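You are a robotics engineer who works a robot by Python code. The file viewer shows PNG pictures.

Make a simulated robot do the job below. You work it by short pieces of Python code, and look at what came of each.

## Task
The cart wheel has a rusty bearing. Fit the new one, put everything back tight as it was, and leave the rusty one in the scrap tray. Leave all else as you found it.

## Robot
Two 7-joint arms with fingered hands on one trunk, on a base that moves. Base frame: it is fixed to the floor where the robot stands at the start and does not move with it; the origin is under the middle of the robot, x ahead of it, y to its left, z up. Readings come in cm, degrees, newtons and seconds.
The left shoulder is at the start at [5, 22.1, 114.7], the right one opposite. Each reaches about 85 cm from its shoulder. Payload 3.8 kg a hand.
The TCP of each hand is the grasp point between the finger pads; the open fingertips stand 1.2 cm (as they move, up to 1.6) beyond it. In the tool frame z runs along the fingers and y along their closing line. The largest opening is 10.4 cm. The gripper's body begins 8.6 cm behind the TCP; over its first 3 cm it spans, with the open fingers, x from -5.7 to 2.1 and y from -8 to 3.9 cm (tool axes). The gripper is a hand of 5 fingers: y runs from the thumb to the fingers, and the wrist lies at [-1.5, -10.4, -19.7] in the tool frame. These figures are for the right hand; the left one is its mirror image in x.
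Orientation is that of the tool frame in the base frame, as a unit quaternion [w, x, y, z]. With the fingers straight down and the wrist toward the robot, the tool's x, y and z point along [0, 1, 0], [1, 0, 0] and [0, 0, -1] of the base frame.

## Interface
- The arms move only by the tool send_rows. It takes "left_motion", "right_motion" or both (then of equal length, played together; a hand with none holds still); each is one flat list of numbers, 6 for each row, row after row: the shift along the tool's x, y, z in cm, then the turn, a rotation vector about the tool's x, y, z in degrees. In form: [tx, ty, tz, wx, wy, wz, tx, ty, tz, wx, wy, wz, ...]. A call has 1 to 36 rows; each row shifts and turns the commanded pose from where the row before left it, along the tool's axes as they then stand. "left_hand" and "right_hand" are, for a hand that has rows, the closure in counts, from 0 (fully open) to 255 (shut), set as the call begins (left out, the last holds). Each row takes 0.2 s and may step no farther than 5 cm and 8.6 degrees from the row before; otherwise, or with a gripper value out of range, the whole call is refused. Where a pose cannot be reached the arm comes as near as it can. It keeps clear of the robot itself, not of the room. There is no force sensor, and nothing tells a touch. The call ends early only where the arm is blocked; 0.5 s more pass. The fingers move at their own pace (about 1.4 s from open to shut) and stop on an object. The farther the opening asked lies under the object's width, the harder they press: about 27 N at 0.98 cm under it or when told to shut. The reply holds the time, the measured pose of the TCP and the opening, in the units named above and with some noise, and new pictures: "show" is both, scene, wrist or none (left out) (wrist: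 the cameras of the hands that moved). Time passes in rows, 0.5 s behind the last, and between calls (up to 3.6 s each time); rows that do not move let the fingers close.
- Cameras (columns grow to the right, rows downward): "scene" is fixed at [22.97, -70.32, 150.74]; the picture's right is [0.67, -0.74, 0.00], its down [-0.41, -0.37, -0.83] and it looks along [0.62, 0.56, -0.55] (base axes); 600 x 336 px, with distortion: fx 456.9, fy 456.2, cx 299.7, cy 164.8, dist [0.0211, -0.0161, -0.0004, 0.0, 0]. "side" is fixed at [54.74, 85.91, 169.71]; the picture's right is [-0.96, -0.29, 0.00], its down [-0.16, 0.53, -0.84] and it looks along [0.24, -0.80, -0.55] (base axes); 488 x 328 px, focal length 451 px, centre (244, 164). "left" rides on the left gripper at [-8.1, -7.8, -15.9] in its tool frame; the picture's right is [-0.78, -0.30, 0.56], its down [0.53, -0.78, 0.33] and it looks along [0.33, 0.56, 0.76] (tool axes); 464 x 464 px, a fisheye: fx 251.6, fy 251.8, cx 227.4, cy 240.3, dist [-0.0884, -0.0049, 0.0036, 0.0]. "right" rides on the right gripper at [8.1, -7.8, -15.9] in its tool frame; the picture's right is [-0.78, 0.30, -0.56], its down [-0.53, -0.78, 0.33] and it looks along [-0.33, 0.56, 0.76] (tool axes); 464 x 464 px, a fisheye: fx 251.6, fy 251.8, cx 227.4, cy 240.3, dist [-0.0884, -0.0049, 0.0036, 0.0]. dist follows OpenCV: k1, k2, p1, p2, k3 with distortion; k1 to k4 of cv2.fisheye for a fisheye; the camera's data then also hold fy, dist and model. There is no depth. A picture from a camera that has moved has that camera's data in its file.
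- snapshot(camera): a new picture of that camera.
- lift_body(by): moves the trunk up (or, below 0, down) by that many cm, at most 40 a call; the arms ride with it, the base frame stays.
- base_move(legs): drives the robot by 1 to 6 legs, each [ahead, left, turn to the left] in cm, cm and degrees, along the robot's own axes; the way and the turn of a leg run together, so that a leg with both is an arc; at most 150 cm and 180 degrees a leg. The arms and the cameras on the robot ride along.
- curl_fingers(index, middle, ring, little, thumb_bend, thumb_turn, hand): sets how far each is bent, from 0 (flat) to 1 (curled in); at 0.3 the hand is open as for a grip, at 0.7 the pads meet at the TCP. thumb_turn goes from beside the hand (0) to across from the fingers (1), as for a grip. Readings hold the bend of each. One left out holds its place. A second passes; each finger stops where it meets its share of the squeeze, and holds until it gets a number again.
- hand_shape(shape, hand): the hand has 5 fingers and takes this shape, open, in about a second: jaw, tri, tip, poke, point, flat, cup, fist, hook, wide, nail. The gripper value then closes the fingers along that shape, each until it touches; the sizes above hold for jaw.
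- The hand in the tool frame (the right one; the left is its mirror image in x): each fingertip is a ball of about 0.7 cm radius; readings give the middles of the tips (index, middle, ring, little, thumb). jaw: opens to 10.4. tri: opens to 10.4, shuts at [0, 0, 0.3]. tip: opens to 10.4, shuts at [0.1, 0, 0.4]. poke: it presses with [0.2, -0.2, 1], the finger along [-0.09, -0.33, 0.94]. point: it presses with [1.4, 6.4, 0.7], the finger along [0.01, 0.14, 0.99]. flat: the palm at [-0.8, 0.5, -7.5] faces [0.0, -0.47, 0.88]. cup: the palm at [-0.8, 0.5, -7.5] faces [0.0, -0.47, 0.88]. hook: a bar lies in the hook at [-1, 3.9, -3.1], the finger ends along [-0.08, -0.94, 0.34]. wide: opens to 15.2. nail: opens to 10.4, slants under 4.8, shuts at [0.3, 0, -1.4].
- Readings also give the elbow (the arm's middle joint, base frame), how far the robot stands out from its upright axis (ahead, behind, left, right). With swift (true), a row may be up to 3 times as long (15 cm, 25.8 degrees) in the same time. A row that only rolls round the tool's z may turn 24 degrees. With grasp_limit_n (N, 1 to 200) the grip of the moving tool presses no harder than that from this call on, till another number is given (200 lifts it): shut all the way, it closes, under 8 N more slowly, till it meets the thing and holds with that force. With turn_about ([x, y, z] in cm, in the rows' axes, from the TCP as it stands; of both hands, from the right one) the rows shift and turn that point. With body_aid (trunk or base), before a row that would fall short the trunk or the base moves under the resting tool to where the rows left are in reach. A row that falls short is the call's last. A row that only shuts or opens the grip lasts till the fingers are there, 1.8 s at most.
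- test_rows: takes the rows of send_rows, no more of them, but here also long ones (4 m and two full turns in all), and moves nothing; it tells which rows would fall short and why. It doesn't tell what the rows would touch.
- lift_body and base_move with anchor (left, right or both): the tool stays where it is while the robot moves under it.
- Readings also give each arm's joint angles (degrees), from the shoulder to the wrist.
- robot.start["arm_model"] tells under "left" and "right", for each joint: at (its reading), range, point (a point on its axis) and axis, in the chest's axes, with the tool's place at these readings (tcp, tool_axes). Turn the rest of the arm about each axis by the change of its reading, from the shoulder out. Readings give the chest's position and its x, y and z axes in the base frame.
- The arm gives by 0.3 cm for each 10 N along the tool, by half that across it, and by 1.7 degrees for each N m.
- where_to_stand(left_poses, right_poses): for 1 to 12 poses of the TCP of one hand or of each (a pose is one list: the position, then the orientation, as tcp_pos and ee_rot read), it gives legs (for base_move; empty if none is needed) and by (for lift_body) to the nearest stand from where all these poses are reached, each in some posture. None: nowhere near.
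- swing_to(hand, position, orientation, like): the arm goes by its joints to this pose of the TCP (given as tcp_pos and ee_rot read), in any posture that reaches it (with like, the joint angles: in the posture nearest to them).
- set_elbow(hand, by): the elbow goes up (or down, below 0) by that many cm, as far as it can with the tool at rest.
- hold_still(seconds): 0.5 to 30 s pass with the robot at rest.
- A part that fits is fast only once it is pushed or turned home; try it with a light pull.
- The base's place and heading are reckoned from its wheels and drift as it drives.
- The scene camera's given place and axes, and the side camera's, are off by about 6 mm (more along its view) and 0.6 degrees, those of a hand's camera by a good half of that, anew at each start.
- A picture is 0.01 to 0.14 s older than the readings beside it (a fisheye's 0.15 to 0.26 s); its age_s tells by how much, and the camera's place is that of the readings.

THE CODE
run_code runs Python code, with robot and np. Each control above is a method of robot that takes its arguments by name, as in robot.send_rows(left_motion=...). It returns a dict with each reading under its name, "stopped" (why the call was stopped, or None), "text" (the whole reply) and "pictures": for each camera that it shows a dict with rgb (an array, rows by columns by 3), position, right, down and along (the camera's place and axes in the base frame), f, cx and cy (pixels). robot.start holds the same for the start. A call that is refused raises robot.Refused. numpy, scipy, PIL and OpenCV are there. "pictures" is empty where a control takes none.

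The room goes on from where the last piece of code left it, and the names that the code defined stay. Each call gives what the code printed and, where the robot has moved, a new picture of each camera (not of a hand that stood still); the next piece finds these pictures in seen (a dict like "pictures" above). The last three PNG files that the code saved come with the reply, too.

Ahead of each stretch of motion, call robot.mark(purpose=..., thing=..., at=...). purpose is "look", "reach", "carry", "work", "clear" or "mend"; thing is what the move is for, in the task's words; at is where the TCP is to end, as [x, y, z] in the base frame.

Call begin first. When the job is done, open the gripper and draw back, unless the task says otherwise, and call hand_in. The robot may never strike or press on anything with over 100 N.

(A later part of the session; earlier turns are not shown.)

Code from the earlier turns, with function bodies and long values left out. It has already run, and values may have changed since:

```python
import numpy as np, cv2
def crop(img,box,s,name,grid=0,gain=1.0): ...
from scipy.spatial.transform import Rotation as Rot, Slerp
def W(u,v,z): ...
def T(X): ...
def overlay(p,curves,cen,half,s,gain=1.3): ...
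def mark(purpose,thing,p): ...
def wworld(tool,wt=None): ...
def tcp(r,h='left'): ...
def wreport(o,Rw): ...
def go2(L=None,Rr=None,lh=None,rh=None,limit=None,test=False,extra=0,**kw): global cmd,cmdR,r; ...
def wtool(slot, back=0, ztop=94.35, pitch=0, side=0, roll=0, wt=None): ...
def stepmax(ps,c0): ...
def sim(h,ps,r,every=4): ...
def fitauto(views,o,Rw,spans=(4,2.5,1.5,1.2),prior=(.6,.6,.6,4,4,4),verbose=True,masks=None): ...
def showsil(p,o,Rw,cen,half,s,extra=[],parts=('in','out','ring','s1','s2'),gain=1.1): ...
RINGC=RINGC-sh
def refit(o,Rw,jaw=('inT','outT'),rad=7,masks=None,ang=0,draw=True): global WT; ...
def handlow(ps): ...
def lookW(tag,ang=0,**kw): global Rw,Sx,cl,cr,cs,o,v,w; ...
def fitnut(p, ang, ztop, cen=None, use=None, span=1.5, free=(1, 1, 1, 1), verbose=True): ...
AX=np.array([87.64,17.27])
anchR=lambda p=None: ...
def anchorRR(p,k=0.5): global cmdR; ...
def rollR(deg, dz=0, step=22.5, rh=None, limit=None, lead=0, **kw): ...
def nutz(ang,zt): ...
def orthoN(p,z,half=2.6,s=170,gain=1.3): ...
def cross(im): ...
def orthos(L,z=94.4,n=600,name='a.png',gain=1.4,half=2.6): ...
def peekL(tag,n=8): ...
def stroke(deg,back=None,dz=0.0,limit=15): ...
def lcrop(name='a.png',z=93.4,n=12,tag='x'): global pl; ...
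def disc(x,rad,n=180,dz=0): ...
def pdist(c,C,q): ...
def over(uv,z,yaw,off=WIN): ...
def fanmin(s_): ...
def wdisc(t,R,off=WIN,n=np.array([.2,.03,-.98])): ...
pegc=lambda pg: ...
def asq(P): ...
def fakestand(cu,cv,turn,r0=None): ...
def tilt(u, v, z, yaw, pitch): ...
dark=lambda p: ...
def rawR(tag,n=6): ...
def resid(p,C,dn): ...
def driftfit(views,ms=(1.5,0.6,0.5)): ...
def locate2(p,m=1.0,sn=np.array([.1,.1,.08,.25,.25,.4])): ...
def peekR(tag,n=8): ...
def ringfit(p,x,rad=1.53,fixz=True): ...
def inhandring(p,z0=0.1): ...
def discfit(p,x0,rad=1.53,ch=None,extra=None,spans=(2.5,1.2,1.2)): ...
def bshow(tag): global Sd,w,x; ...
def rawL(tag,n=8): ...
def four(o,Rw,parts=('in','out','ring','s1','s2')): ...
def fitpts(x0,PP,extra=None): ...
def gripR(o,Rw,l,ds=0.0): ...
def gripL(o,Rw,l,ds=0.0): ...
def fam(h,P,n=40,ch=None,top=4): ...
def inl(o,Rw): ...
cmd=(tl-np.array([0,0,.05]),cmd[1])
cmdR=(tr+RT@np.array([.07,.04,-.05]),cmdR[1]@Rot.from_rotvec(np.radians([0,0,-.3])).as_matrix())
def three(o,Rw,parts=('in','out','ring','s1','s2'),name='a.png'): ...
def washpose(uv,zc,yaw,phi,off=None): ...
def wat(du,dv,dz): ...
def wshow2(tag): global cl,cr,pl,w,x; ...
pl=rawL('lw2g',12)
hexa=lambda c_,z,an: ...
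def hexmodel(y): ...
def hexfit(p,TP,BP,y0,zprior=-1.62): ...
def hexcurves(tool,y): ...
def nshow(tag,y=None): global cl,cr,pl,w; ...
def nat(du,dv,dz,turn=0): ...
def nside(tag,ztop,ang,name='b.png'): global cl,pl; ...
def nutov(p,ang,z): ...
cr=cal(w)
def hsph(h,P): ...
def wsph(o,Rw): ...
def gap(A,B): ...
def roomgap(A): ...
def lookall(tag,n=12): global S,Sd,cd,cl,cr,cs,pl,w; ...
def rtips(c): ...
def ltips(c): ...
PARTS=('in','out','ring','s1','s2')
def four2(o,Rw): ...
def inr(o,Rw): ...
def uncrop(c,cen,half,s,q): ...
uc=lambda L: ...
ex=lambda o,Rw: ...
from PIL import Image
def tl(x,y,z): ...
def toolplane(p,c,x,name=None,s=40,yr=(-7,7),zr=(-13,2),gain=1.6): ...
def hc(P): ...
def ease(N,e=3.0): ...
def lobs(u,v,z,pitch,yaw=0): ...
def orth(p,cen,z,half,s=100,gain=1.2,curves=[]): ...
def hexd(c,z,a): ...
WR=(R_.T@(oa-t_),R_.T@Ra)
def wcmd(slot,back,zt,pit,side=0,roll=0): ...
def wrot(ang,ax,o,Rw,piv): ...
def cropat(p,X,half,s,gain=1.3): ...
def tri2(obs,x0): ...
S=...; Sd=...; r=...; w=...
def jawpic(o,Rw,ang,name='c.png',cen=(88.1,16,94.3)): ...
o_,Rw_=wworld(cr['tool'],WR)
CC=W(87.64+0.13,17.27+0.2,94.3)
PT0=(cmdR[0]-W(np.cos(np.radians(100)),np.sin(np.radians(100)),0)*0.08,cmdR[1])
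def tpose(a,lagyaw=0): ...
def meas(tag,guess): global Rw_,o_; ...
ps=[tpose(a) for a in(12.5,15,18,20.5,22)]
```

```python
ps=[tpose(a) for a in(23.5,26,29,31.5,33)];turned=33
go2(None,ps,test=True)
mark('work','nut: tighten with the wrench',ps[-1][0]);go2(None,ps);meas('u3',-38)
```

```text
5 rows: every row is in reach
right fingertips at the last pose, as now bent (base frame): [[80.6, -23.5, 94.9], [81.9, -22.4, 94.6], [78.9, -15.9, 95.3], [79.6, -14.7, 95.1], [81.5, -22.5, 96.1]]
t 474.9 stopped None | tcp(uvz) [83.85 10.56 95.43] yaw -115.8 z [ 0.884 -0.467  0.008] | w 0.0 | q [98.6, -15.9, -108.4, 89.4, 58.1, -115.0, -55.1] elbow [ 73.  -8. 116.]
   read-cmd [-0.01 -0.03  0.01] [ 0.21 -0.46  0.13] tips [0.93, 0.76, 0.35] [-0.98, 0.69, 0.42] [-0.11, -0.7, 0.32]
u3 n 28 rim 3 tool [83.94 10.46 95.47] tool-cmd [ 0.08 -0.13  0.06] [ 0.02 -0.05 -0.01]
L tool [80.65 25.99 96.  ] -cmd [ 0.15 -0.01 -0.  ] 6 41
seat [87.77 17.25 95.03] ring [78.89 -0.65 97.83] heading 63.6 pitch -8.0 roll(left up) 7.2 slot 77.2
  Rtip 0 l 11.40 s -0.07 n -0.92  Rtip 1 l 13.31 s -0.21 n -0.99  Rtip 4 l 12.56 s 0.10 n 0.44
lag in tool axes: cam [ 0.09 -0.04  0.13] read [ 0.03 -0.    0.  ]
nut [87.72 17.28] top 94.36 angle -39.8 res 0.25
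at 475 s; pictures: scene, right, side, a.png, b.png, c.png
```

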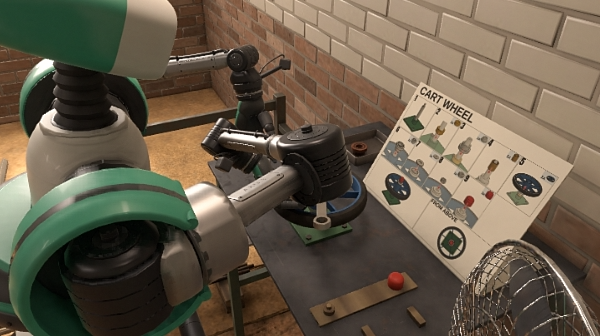

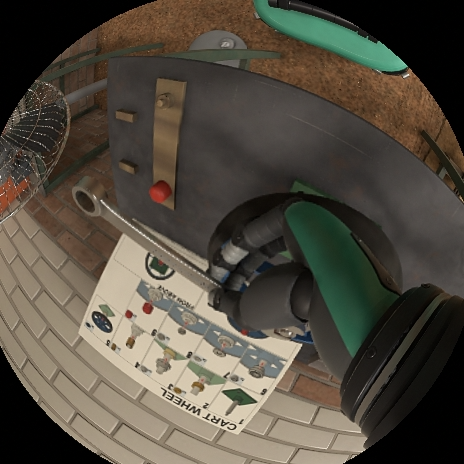

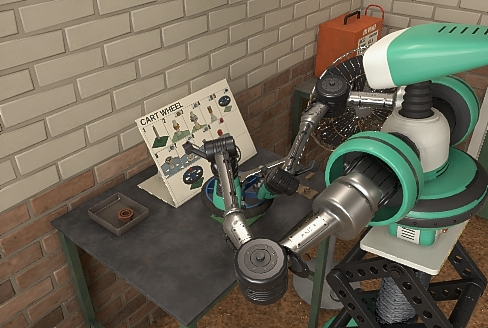

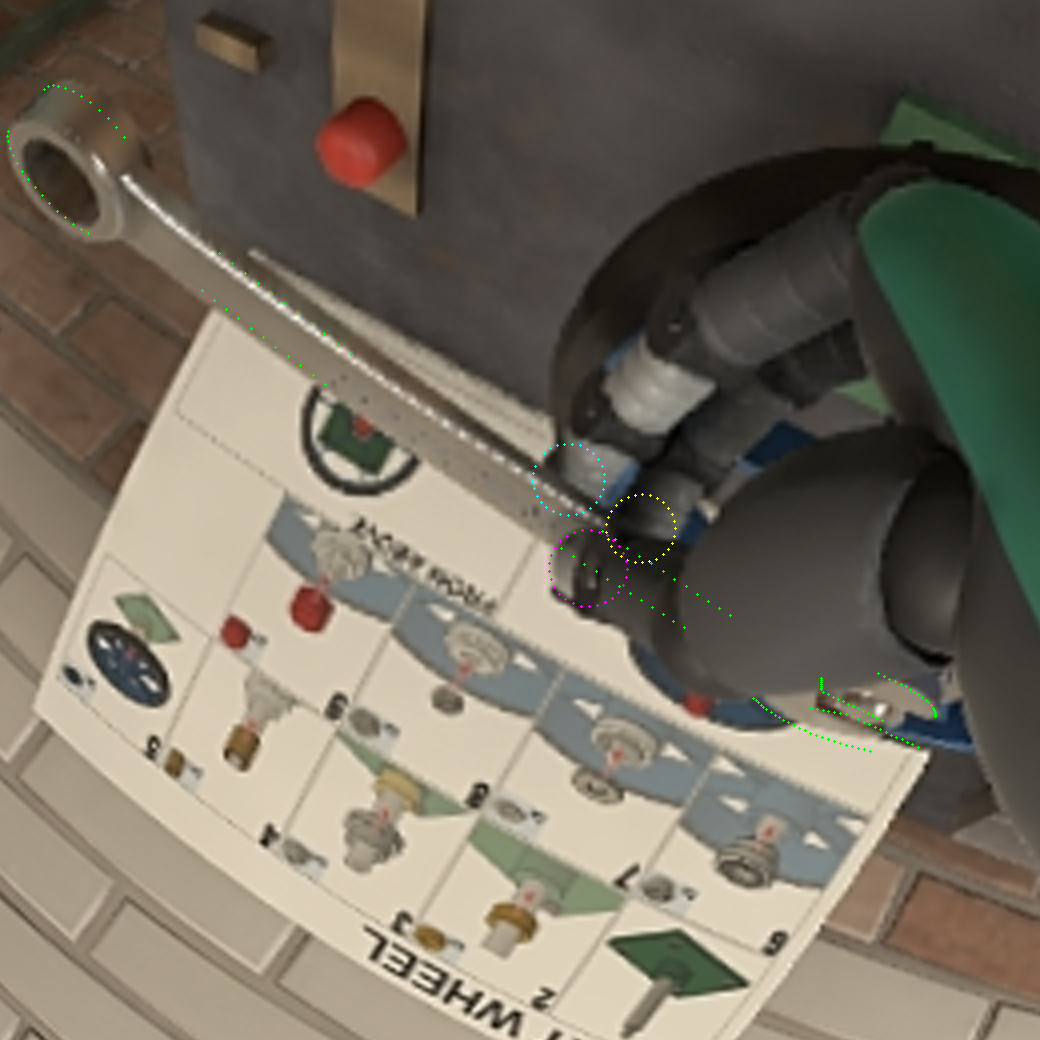

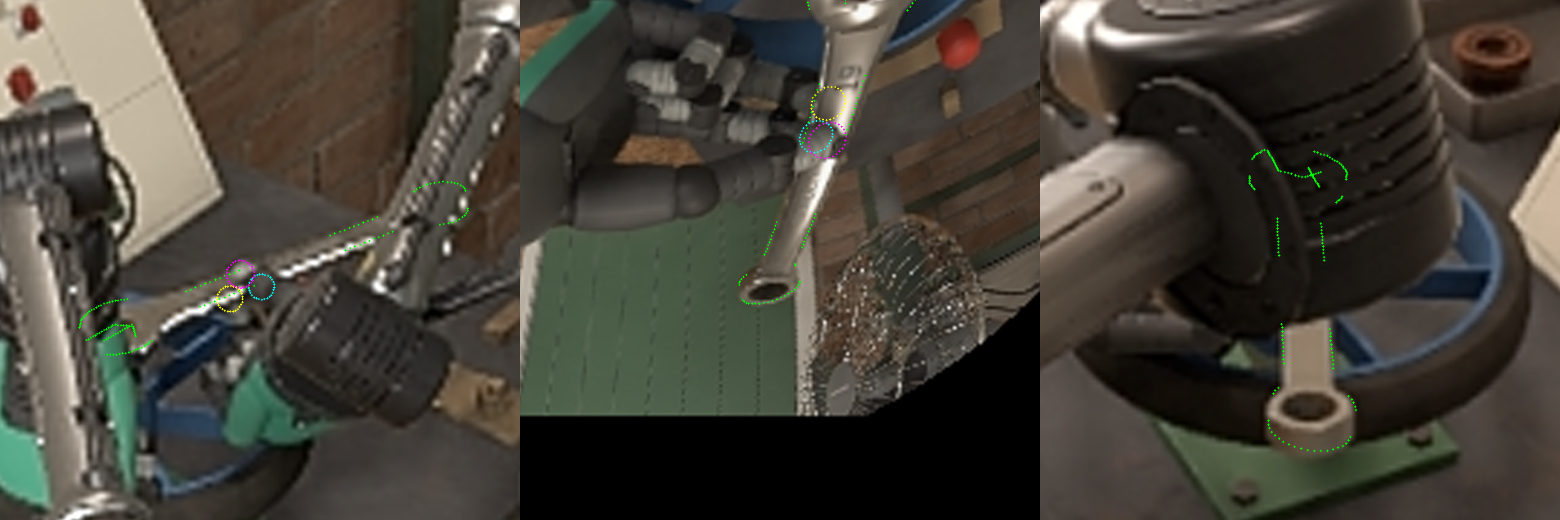

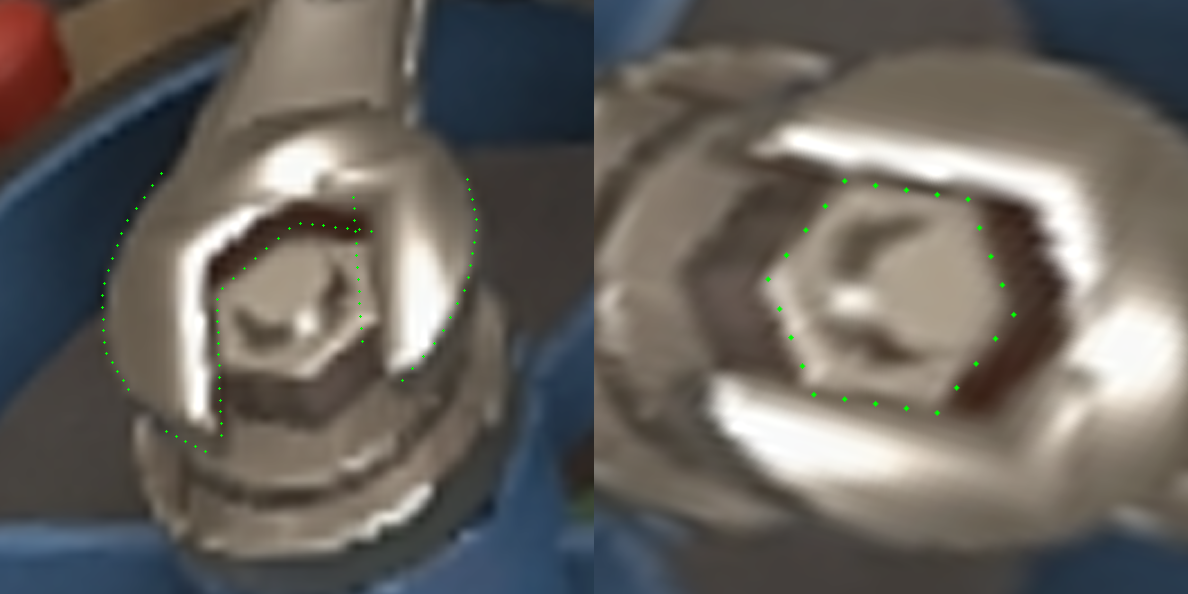

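```python
for sl_ in(141,134,128):
    for b in(3,0):
        P=wtool(sl_,b,94.56,10,wt=WR);print(sl_,b,T(P[0]).round(1),roomgap(hc(P)));fam('right',P,n=8,top=1)
for end,ly in((39,0),(41,2),(43,4)):
    ps=[tpose(a,ly*(a-33)/(end-33)) for a in np.linspace(33,end,5)[1:]]
    print(end,ly,end=' ');go2(None,ps,test=True);print('   gap to left %.1f'%gap(hsph('right',ps[-1]),hsph('left',cmd)))
```

```text
141 3 [94.5  9.  95.5] [0.3, 4.6, 10.8, 15.0]
right 8 solutions
  m 21 [ 115.   22. -126.  117.   25.  -51.  -90.] el [ 73. -27. 123.] wr [ 76.   0. 105.] fan 14.5
141 0 [92.1 10.9 95.5] [0.3, 2.9, 10.8, 17.1]
right 8 solutions
  m 23 [ 115.   18. -124.  119.   25.  -55.  -87.] el [ 74. -26. 123.] wr [ 74.   2. 105.] fan 15.0
134 3 [93.4  8.3 95.5] [0.3, 4.6, 10.8, 16.0]
right 8 solutions
  m 23 [ 114.   19. -124.  119.   27.  -60.  -85.] el [ 74. -26. 123.] wr [ 74.   2. 105.] fan 14.7
134 0 [91.3 10.4 95.5] [0.3, 2.9, 10.8, 17.8]
right 8 solutions
  m 24 [ 114.   15. -122.  120.   29.  -64.  -83.] el [ 74. -24. 123.] wr [ 72.   4. 105.] fan 15.5
128 3 [92.4  7.7 95.5] [0.3, 4.6, 10.8, 16.9]
right 8 solutions
  m 24 [ 113.   17. -123.  120.   30.  -68.  -82.] el [ 74. -25. 122.] wr [ 73.   3. 105.] fan 15.0
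128 0 [90.6 10.1 95.5] [0.3, 2.9, 10.8, 18.5]
right 8 solutions
  m 25 [ 113.   12. -121.  119.   32.  -72.  -80.] el [ 74. -22. 122.] wr [ 71.   6. 105.] fan 16.0
39 0 4 rows: every row is in reach
right fingertips at the last pose, as now bent (base frame): [[80.0, -22.7, 94.9], [81.5, -21.7, 94.6], [79.2, -15.0, 95.3], [79.9, -13.9, 95.1], [81.0, -21.9, 96.1]]
   gap to left 3.2
41 2 4 rows: every row is in reach
right fingertips at the last pose, as now bent (base frame): [[79.8, -22.5, 94.9], [81.3, -21.5, 94.6], [79.0, -14.7, 95.3], [79.7, -13.7, 95.1], [80.9, -21.7, 96.1]]
   gap to left 3.2
43 4 4 rows: every row is in reach
right fingertips at the last pose, as now bent (base frame): [[79.7, -22.2, 94.9], [81.2, -21.3, 94.6], [78.9, -14.5, 95.3], [79.6, -13.4, 95.1], [80.7, -21.4, 96.1]]
   gap to left 3.2
at 475 s; pictures: scene, side
```

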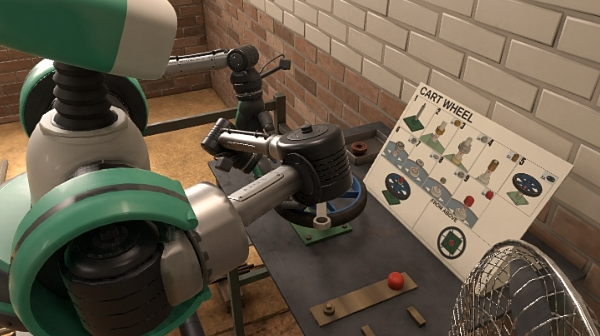

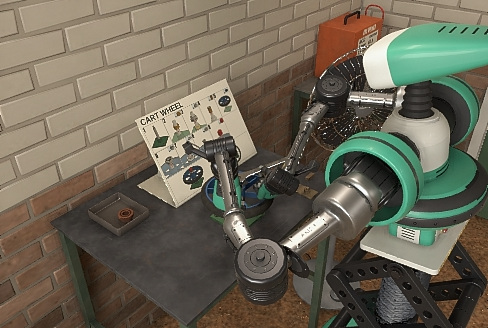

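```python
offR=W(-0.04,-0.11,0.11);dRR=np.eye(3)
seq=[(79,0.05,94.58),(80,0.5,94.6),(80.5,1.3,94.64),(81,2.2,94.68),(83.5,2.8,94.72),(89,3.0,94.75),(96,3.0,94.75),(103.5,3.0,94.75),(111,3.0,94.75),(118.5,3.0,94.75),(125.5,3.0,94.75),(132,2.95,94.72),(137,2.85,94.68),(140,2.7,94.63),(141,2.55,94.6)]
ps=[wcmd(a,b,z,10,0.0) for a,b,z in seq];print(T(ps[0][0]-cmdR[0]).round(2),stepmax(ps,cmdR),fanmin(sim('right',ps,r,0)));go2(None,ps,test=True)
mark('work','nut: set the wrench on one flat further back',ps[-1][0]);go2(None,ps)
lookall('v1');o_,Rw_=wworld(cr['tool'],WR);wreport(o_,Rw_);inr(o_,Rw_);four2(o_,Rw_);print(fitnut(pl,-39,94.33,span=2));jawpic(o_,Rw_,-39,cen=(88.5,16.5,94.3))
```

```text
[ 0.3  -0.2   0.03] (np.float64(1.4), np.float64(7.5)) 14.586657599834714
15 rows: every row is in reach
right fingertips at the last pose, as now bent (base frame): [[90.9, -28.4, 95.0], [90.4, -26.6, 94.7], [83.3, -26.6, 95.3], [82.5, -25.5, 95.2], [90.4, -27.1, 96.2]]
t 478.2 stopped None | tcp(uvz) [94.04  9.47 95.49] yaw -51.6 z [0.803 0.596 0.007] | w 0.0 | q [108.7, 26.2, -118.7, 118.4, 24.5, -54.2, -97.5] elbow [ 73. -30. 120.]
   read-cmd [-0.11  0.05  0.02] [ 0.22 -0.22  0.08] tips [0.93, 0.76, 0.35] [-0.82, 0.75, 0.44] [0.09, -0.69, 0.33]
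v1 n 19 rim 1 tool [94.06  9.13 95.53] tool-cmd [-0.09 -0.29  0.07] [-0.19  0.4   0.35]
L tool [80.6  25.94 95.99] -cmd [ 0.1  -0.06 -0.01] 7 47
seat [89.62 15.52 94.61] ring [101.56  -0.42  97.89] heading 126.8 pitch -9.4 roll(left up) -2.2 slot 140.6
  Rtip 0 l 11.38 s -0.01 n -0.67  Rtip 1 l 13.13 s -0.13 n -0.75  Rtip 4 l 12.30 s -0.06 n 0.74
nut [87.63 17.28] top 94.33 angle -37.1 res 0.14
(array([87.62702476, 17.28375812]), np.float64(94.32747776447539), np.float64(-37.095280009417664))
at 478 s; pictures: scene, right, side, a.png, b.png, c.png
```

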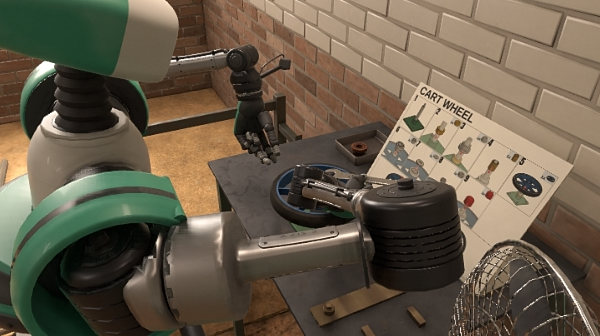

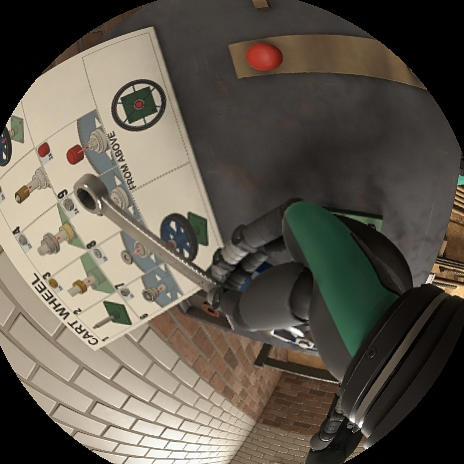

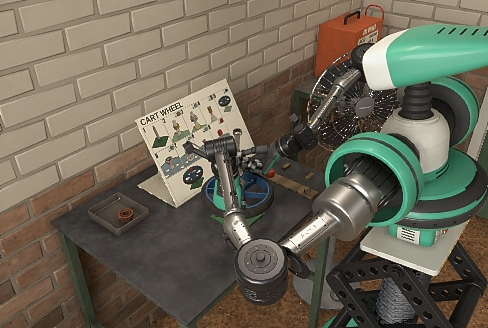

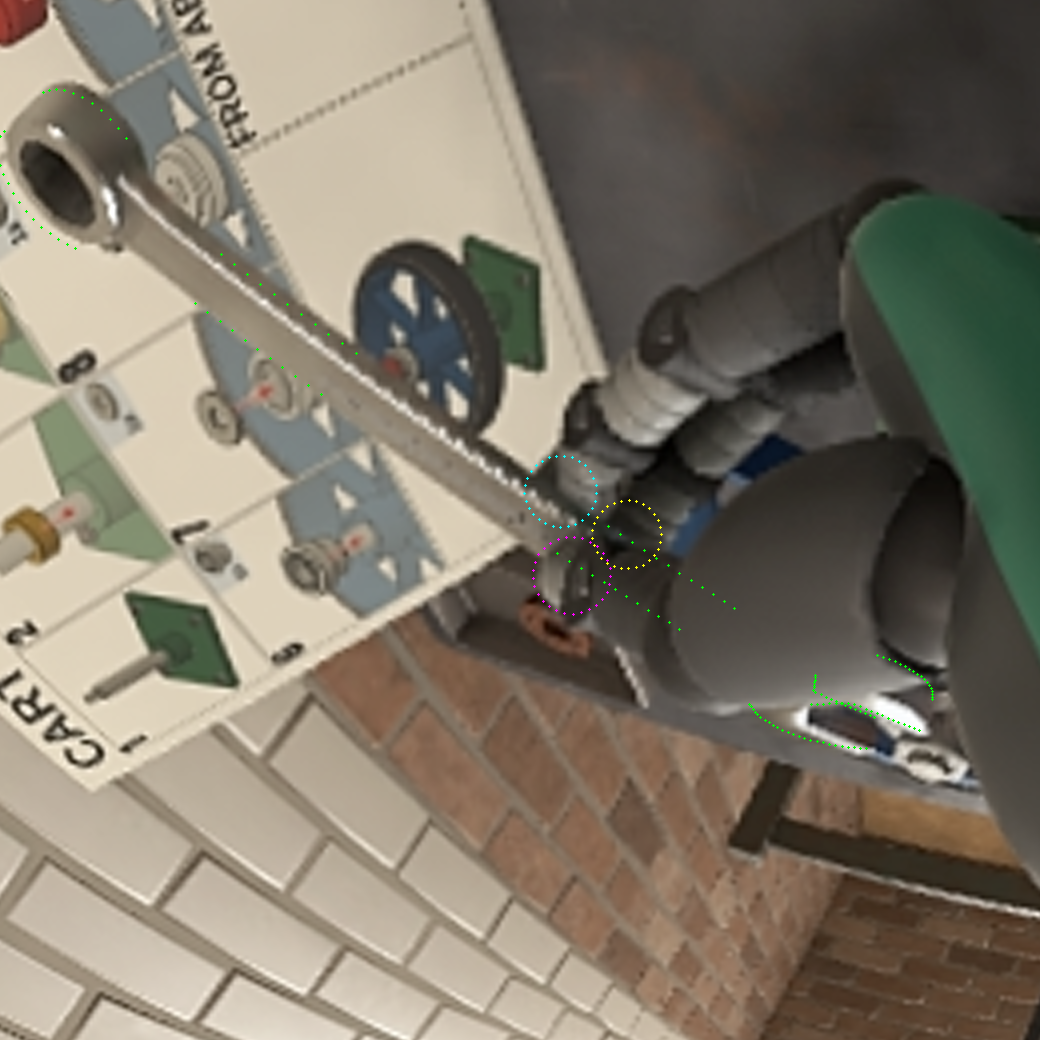

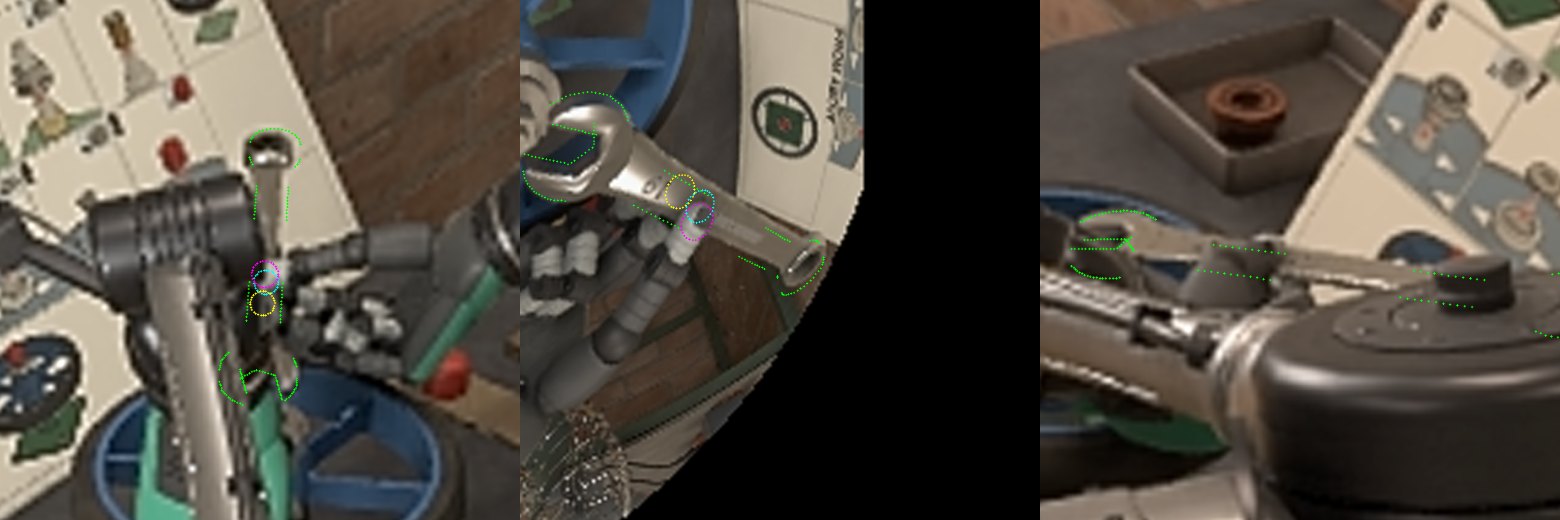

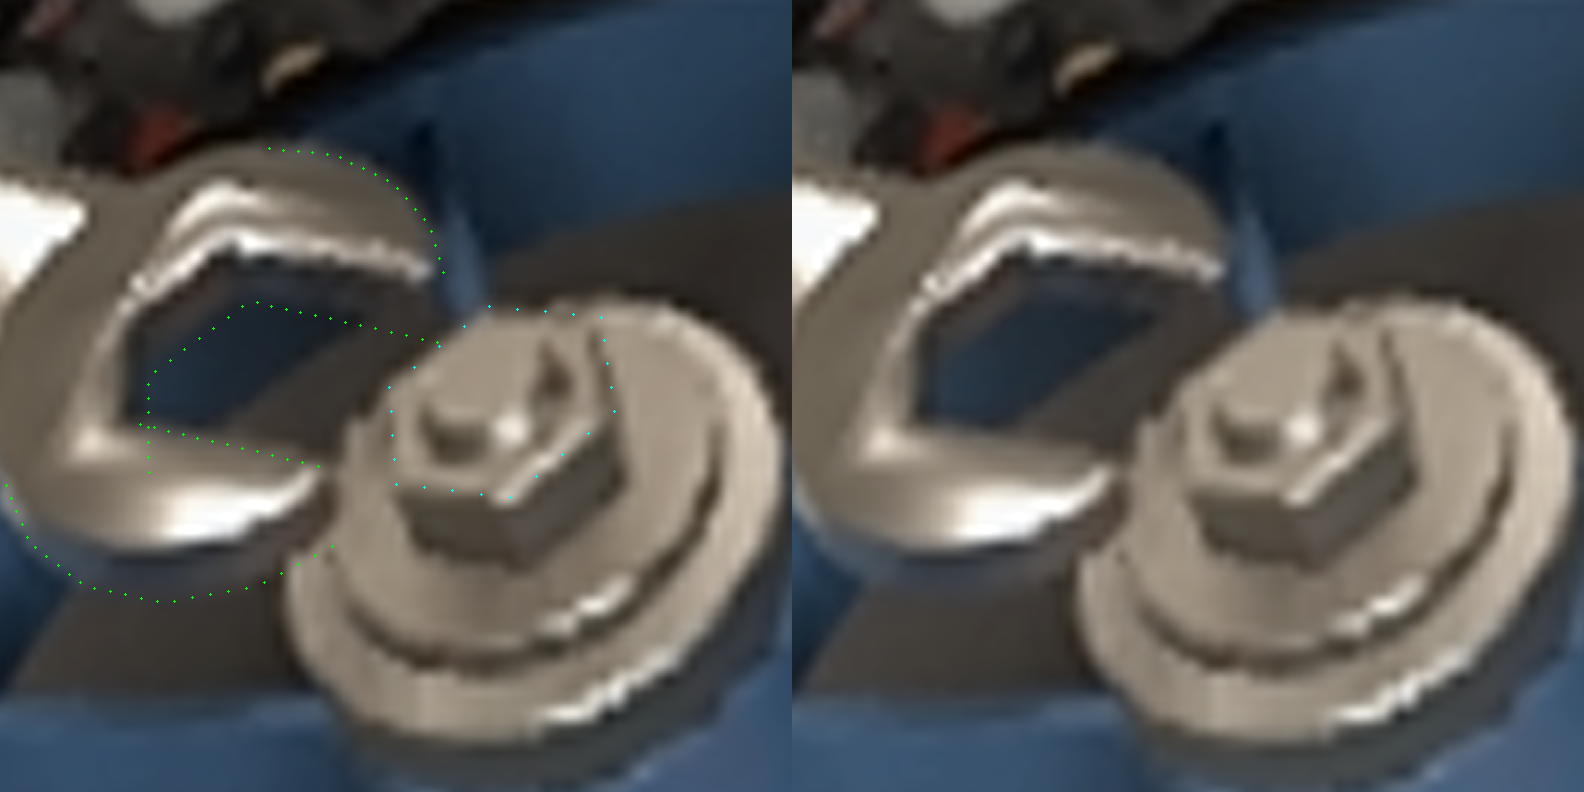

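```python
t_,R_=cr['tool'];oa,Ra=wrot(1.2,R_[:,2],o_,Rw_,t_);oa=oa+W(0.06,-0.04,0);wreport(oa,Ra)
WR=(R_.T@(oa-t_),R_.T@Ra);offR=W(-0.08,-0.24,0.08)
ps=[wcmd(142.5,b,94.56,10,0.0) for b in(2.3,1.9,1.4,0.85,0.4,0.08,-0.08)]
print(stepmax(ps,cmdR),roomgap(hc((ps[-1][0]+offR,ps[-1][1]))))
mark('work','wrench onto the nut',ps[-1][0]);go2(None,ps);meas('v2',-37)
```

```text
seat [89.67 15.5  94.77] ring [101.65  -0.5   97.64] heading 126.8 pitch -8.2 roll(left up) -2.3 slot 140.5
(np.float64(0.5), np.float64(1.9)) [0.2, 2.9, 10.7, 17.0]
t 480.1 stopped None | tcp(uvz) [92.14 11.34 95.49] yaw -50.7 z [0.789 0.614 0.006] | w 0.0 | q [108.2, 23.2, -118.1, 119.6, 24.2, -57.5, -96.8] elbow [ 74. -28. 119.]
   read-cmd [-0.11 -0.03  0.03] [ 0.13 -0.02  0.22] tips [0.93, 0.76, 0.35] [-0.82, 0.75, 0.44] [0.09, -0.67, 0.23]
v2 n 20 rim 0 tool [92.24 10.93 95.55] tool-cmd [-0.   -0.43  0.1 ] [-0.11 -0.09  0.34]
L tool [80.63 25.89 96.01] -cmd [ 0.13 -0.11  0.01] 7 44
seat [87.74 16.96 94.65] ring [100.27   1.49  97.96] heading 129.0 pitch -9.4 roll(left up) -8.0 slot 142.7
  Rtip 0 l 11.63 s 0.12 n -0.63  Rtip 1 l 13.38 s 0.01 n -0.76  Rtip 4 l 12.57 s 0.02 n 0.74
lag in tool axes: cam [ 0.35 -0.02 -0.27] read [-0.04 -0.04 -0.1 ]
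nut [87.68 17.27] top 94.38 angle -38.8 res 0.14
at 480 s; pictures: scene, right, side, a.png, b.png, c.png
```

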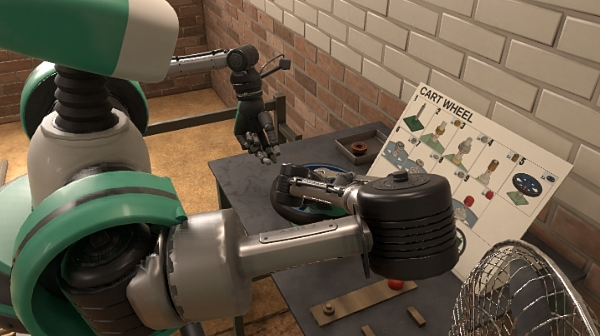

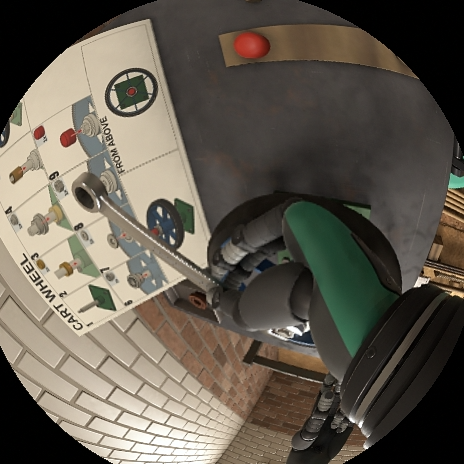

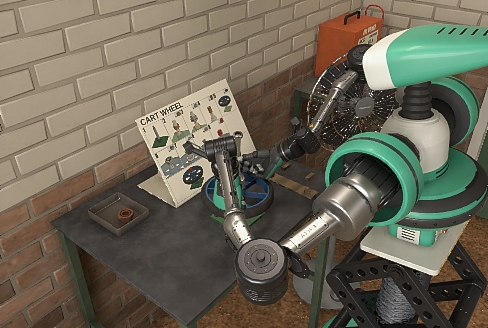

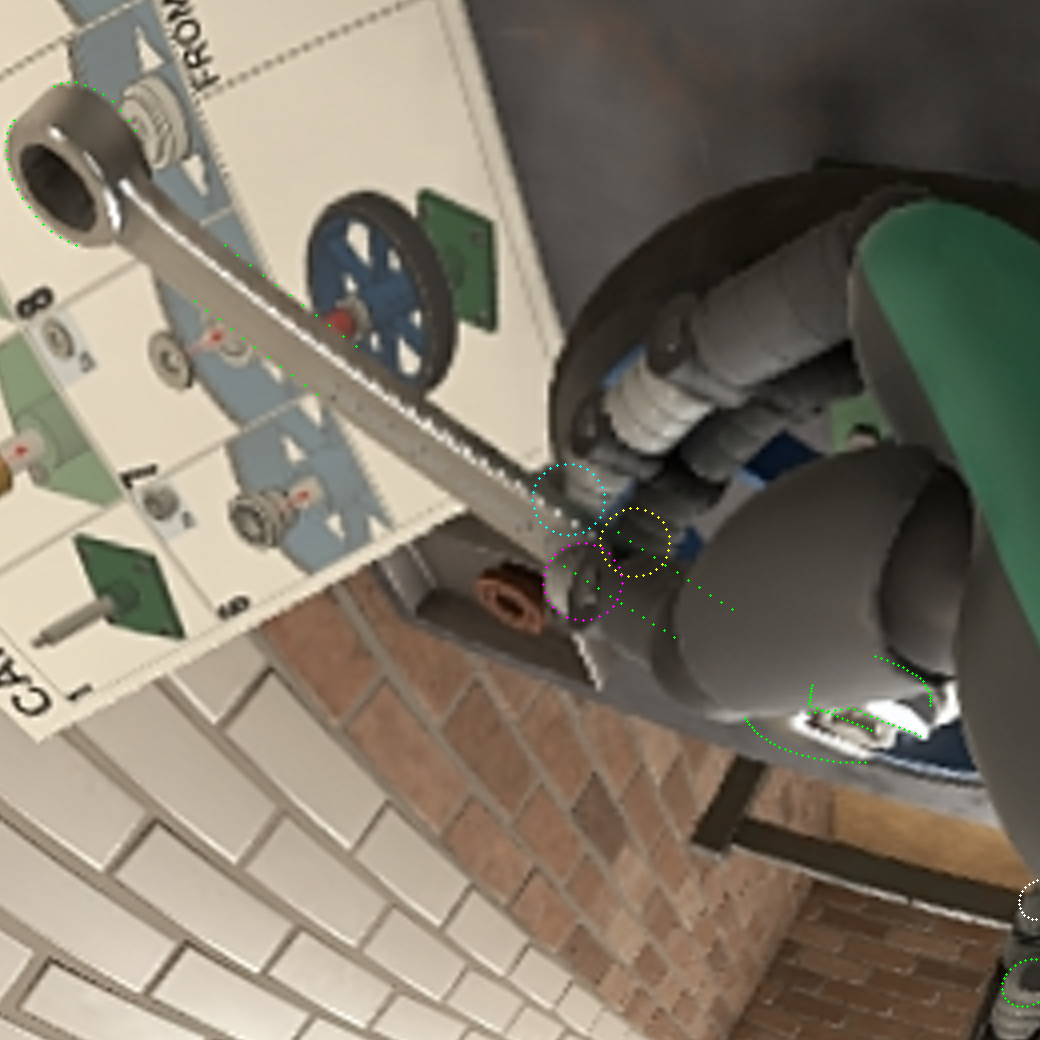

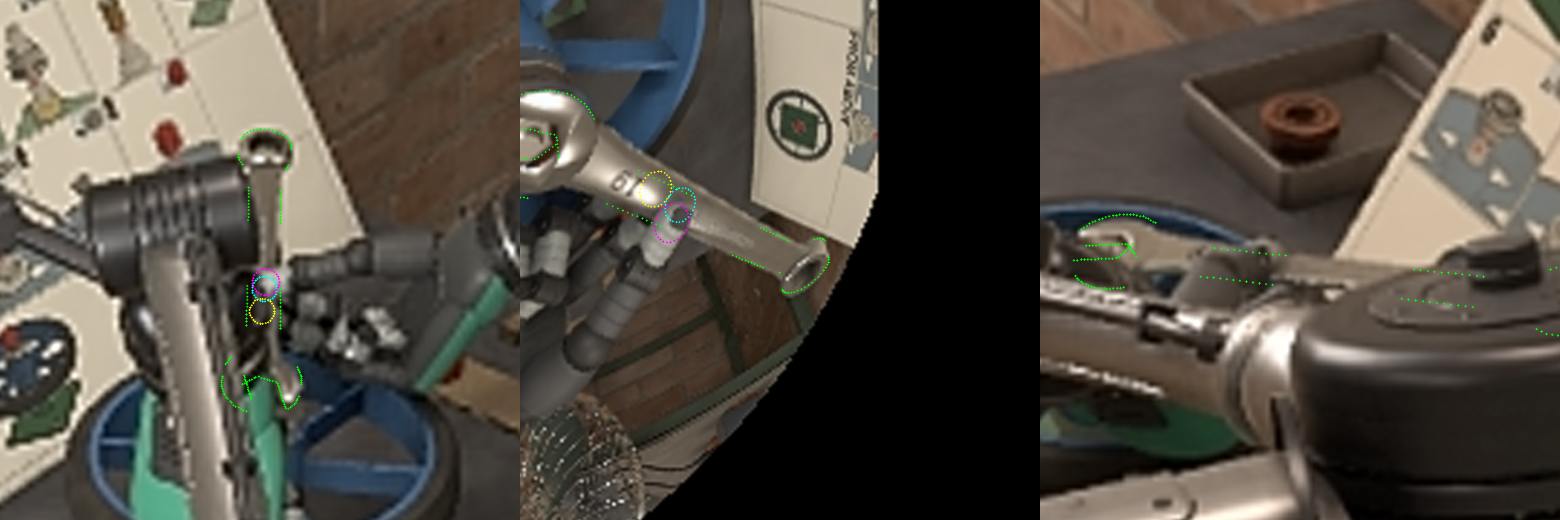

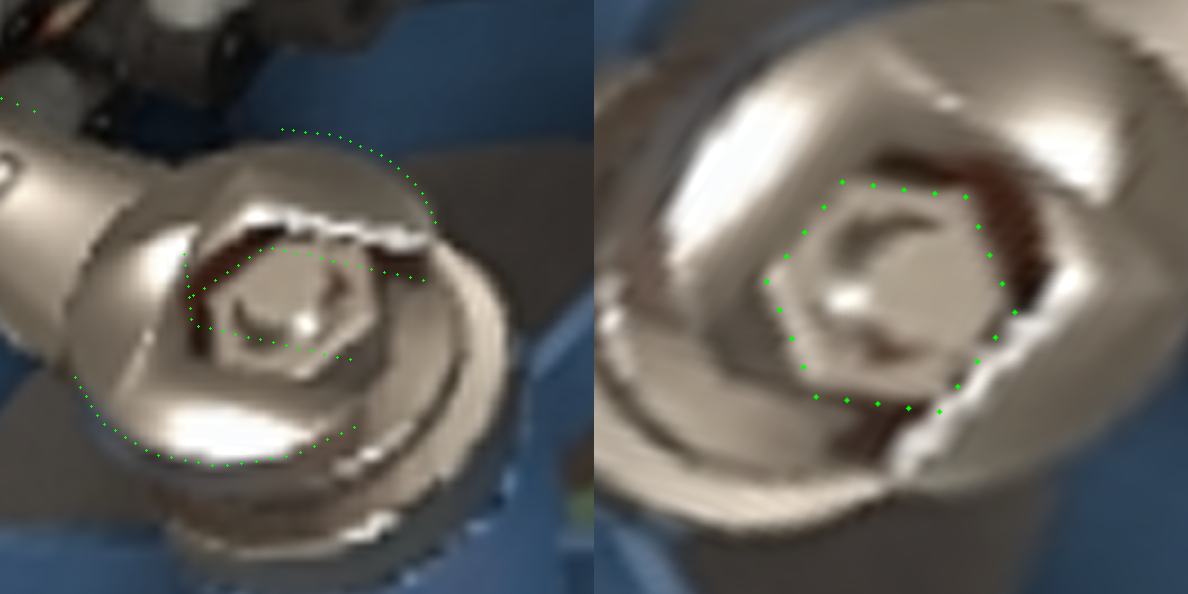

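```python
CC=W(87.64+0.08,17.27+0.22,94.3)
PT0=(cmdR[0]+W(np.cos(np.radians(135)),np.sin(np.radians(135)),0)*0.03,cmdR[1])
ps=[tpose(a) for a in(1.5,4.5,8,11,13,14)];turned=14
mark('work','nut: tighten with the wrench',ps[-1][0]);go2(None,ps);meas('v3',-48)
```

```text
t 481.5 stopped None | tcp(uvz) [90.73 10.49 95.57] yaw -64.4 z [0.915 0.404 0.008] | w 0.0 | q [105.5, 15.9, -114.6, 119.4, 28.5, -76.3, -88.3] elbow [ 75. -24. 119.]
   read-cmd [0.12 0.02 0.11] [ 0.22  0.06 -0.25] tips [0.9, 1.01, 0.4] [-0.8, 0.83, 0.44] [0.11, -0.6, 0.38]
v3 n 21 rim 4 tool [90.82 10.31 95.65] tool-cmd [ 0.21 -0.17  0.19] [-0.07 -0.91  0.06]
L tool [80.67 25.86 95.97] -cmd [ 0.17 -0.14 -0.03] 6 43
seat [87.73 16.67 94.37] ring [97.01 -0.86 98.1 ] heading 117.9 pitch -10.7 roll(left up) -7.2 slot 131.7
  Rtip 0 l 12.03 s 0.04 n -0.62  Rtip 1 l 13.73 s -0.10 n -0.55  Rtip 4 l 12.90 s -0.20 n 0.93
lag in tool axes: cam [ 0.28 -0.13  0.12] read [ 0.06 -0.1   0.12]
nut [87.66 17.27] top 94.39 angle -44.9 res 0.23
at 482 s; pictures: scene, right, side, a.png, b.png, c.png
```

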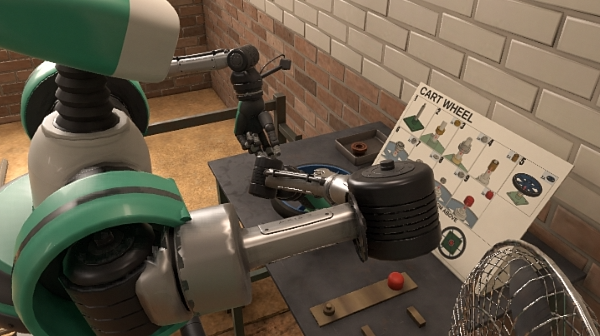

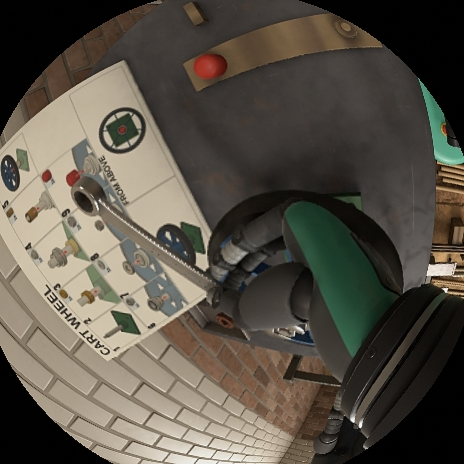

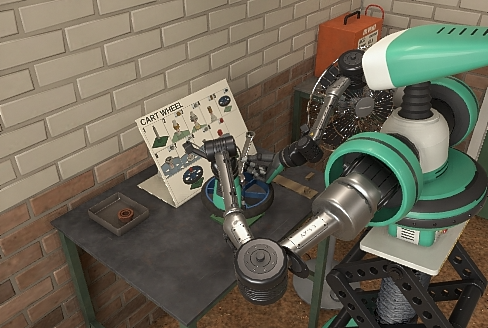

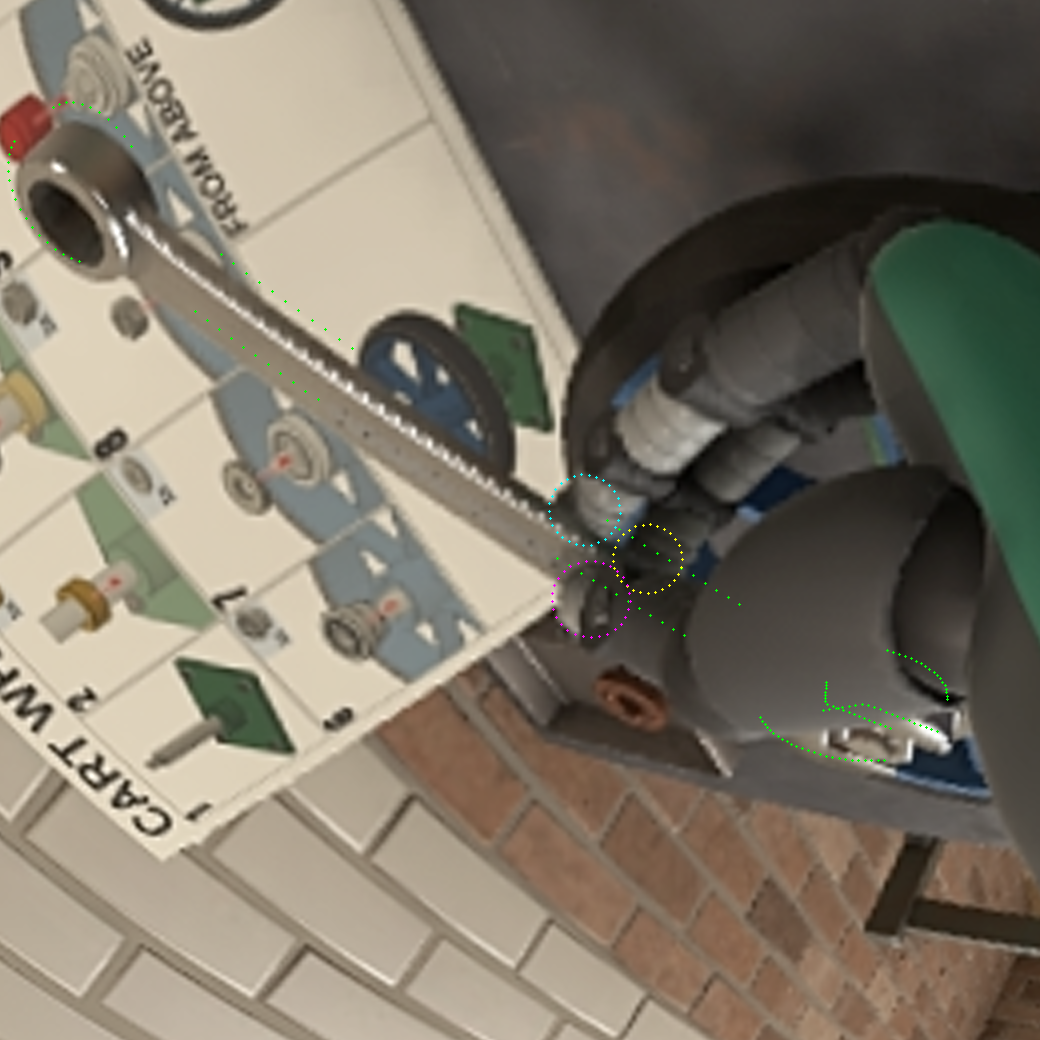

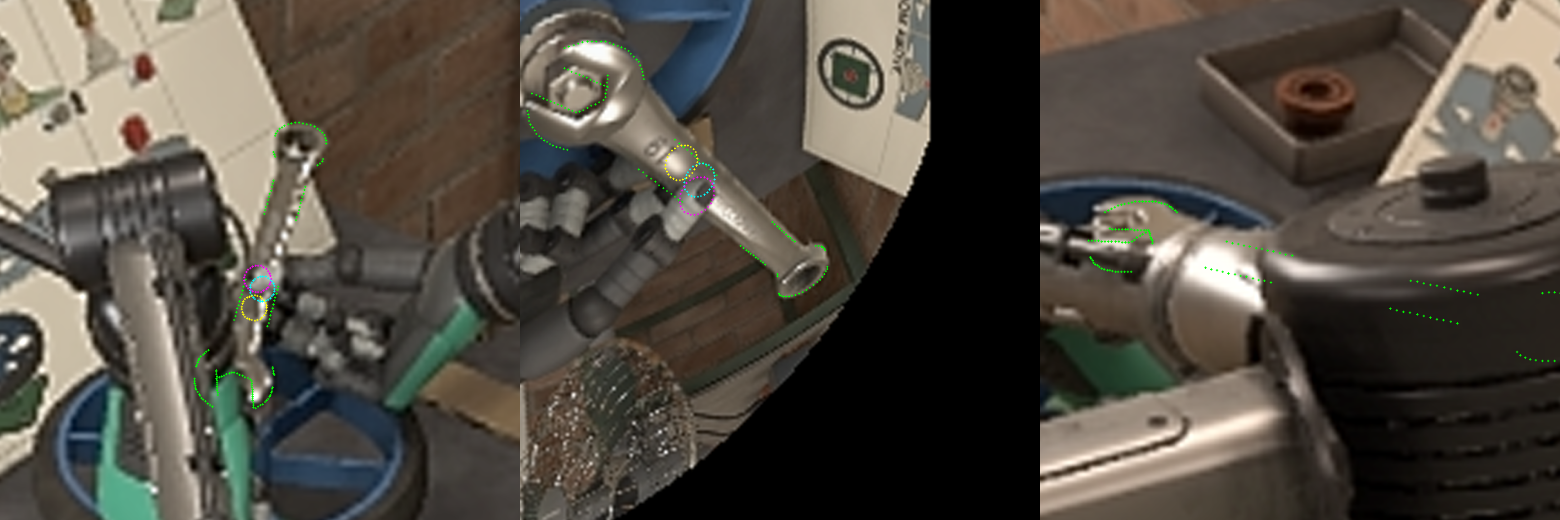

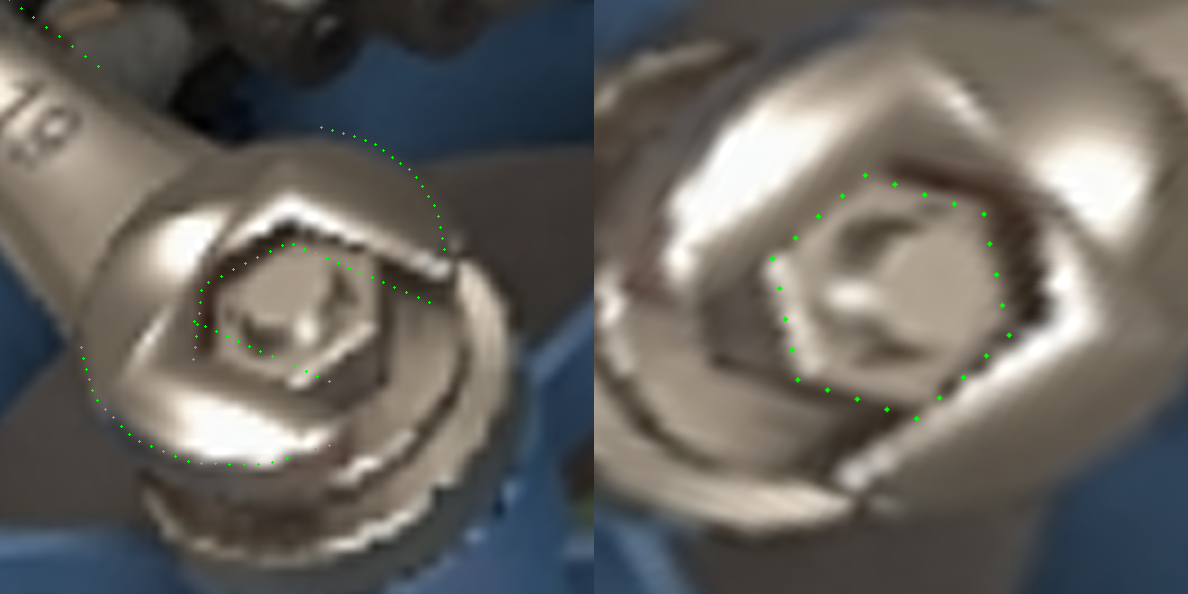

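```python
def holec(p,c0,half=14):
    x0,y0=int(c0[0]-half),int(c0[1]-half);im=crop(p['rgb'],(x0,y0,x0+2*half,y0+2*half),16,None,grid=5,gain=1.3);return im
def wfit(verbose=True,seat=0.05):
    # wrench pose with the jaw held on the nut, from the ring's outline in the right and left pictures
    o_,Rw_=wworld(cr['tool'],WR);d=T(o_+Rw_@RINGC)[:2]-AX;hd=np.degrees(np.arctan2(-d[1],-d[0]))
    o0,R0_=wworld(wtool(hd+13.55,seat,94.55,9.7,wt=WR),WR)
    o1,R1=fitauto([(w,('ring',),.3),(pl,('ring',),.6)],o0,R0_,spans=(6,4,2.5,1.5),prior=(.02,.02,.02,1,3,3),verbose=False)[:2]
    wreport(o1,R1);inr(o1,R1);return o1,R1
o_,Rw_=wfit();four2(o_,Rw_)
t_,R_=cr['tool'];print('ring in tool',(R_.T@(o_+Rw_@RINGC-t_)).round(2),'free',(WR[0]+WR[1]@RINGC).round(2),'seat in tool',(R_.T@(o_-t_)).round(2),WR[0].round(2))
Image.fromarray(np.hstack([overlay(pl,[],r_tip,26,14,1.3)[::-1,::-1] for r_tip in [t_]]+[overlay(w,[],t_,40,int(728/80),1.5)[:728,:728].copy() if False else cv2.resize(overlay(w,[],t_,40,9,1.5),(728,728))])).save('c.png')
```

```text
seat [87.26 16.86 94.64] ring [96.91 -0.6  97.76] heading 118.9 pitch -8.9 roll(left up) -17.4 slot 132.1
  Rtip 0 l 11.66 s 0.09 n -0.72  Rtip 1 l 13.36 s -0.08 n -0.74  Rtip 4 l 12.58 s -0.44 n 0.72
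ring in tool [12.6   0.91  0.97] free [12.41  0.55  0.51] seat in tool [-7.46 -0.79 -0.49] [-7.72 -0.9   0.17]
at 482 s; pictures: a.png, b.png, c.png
```

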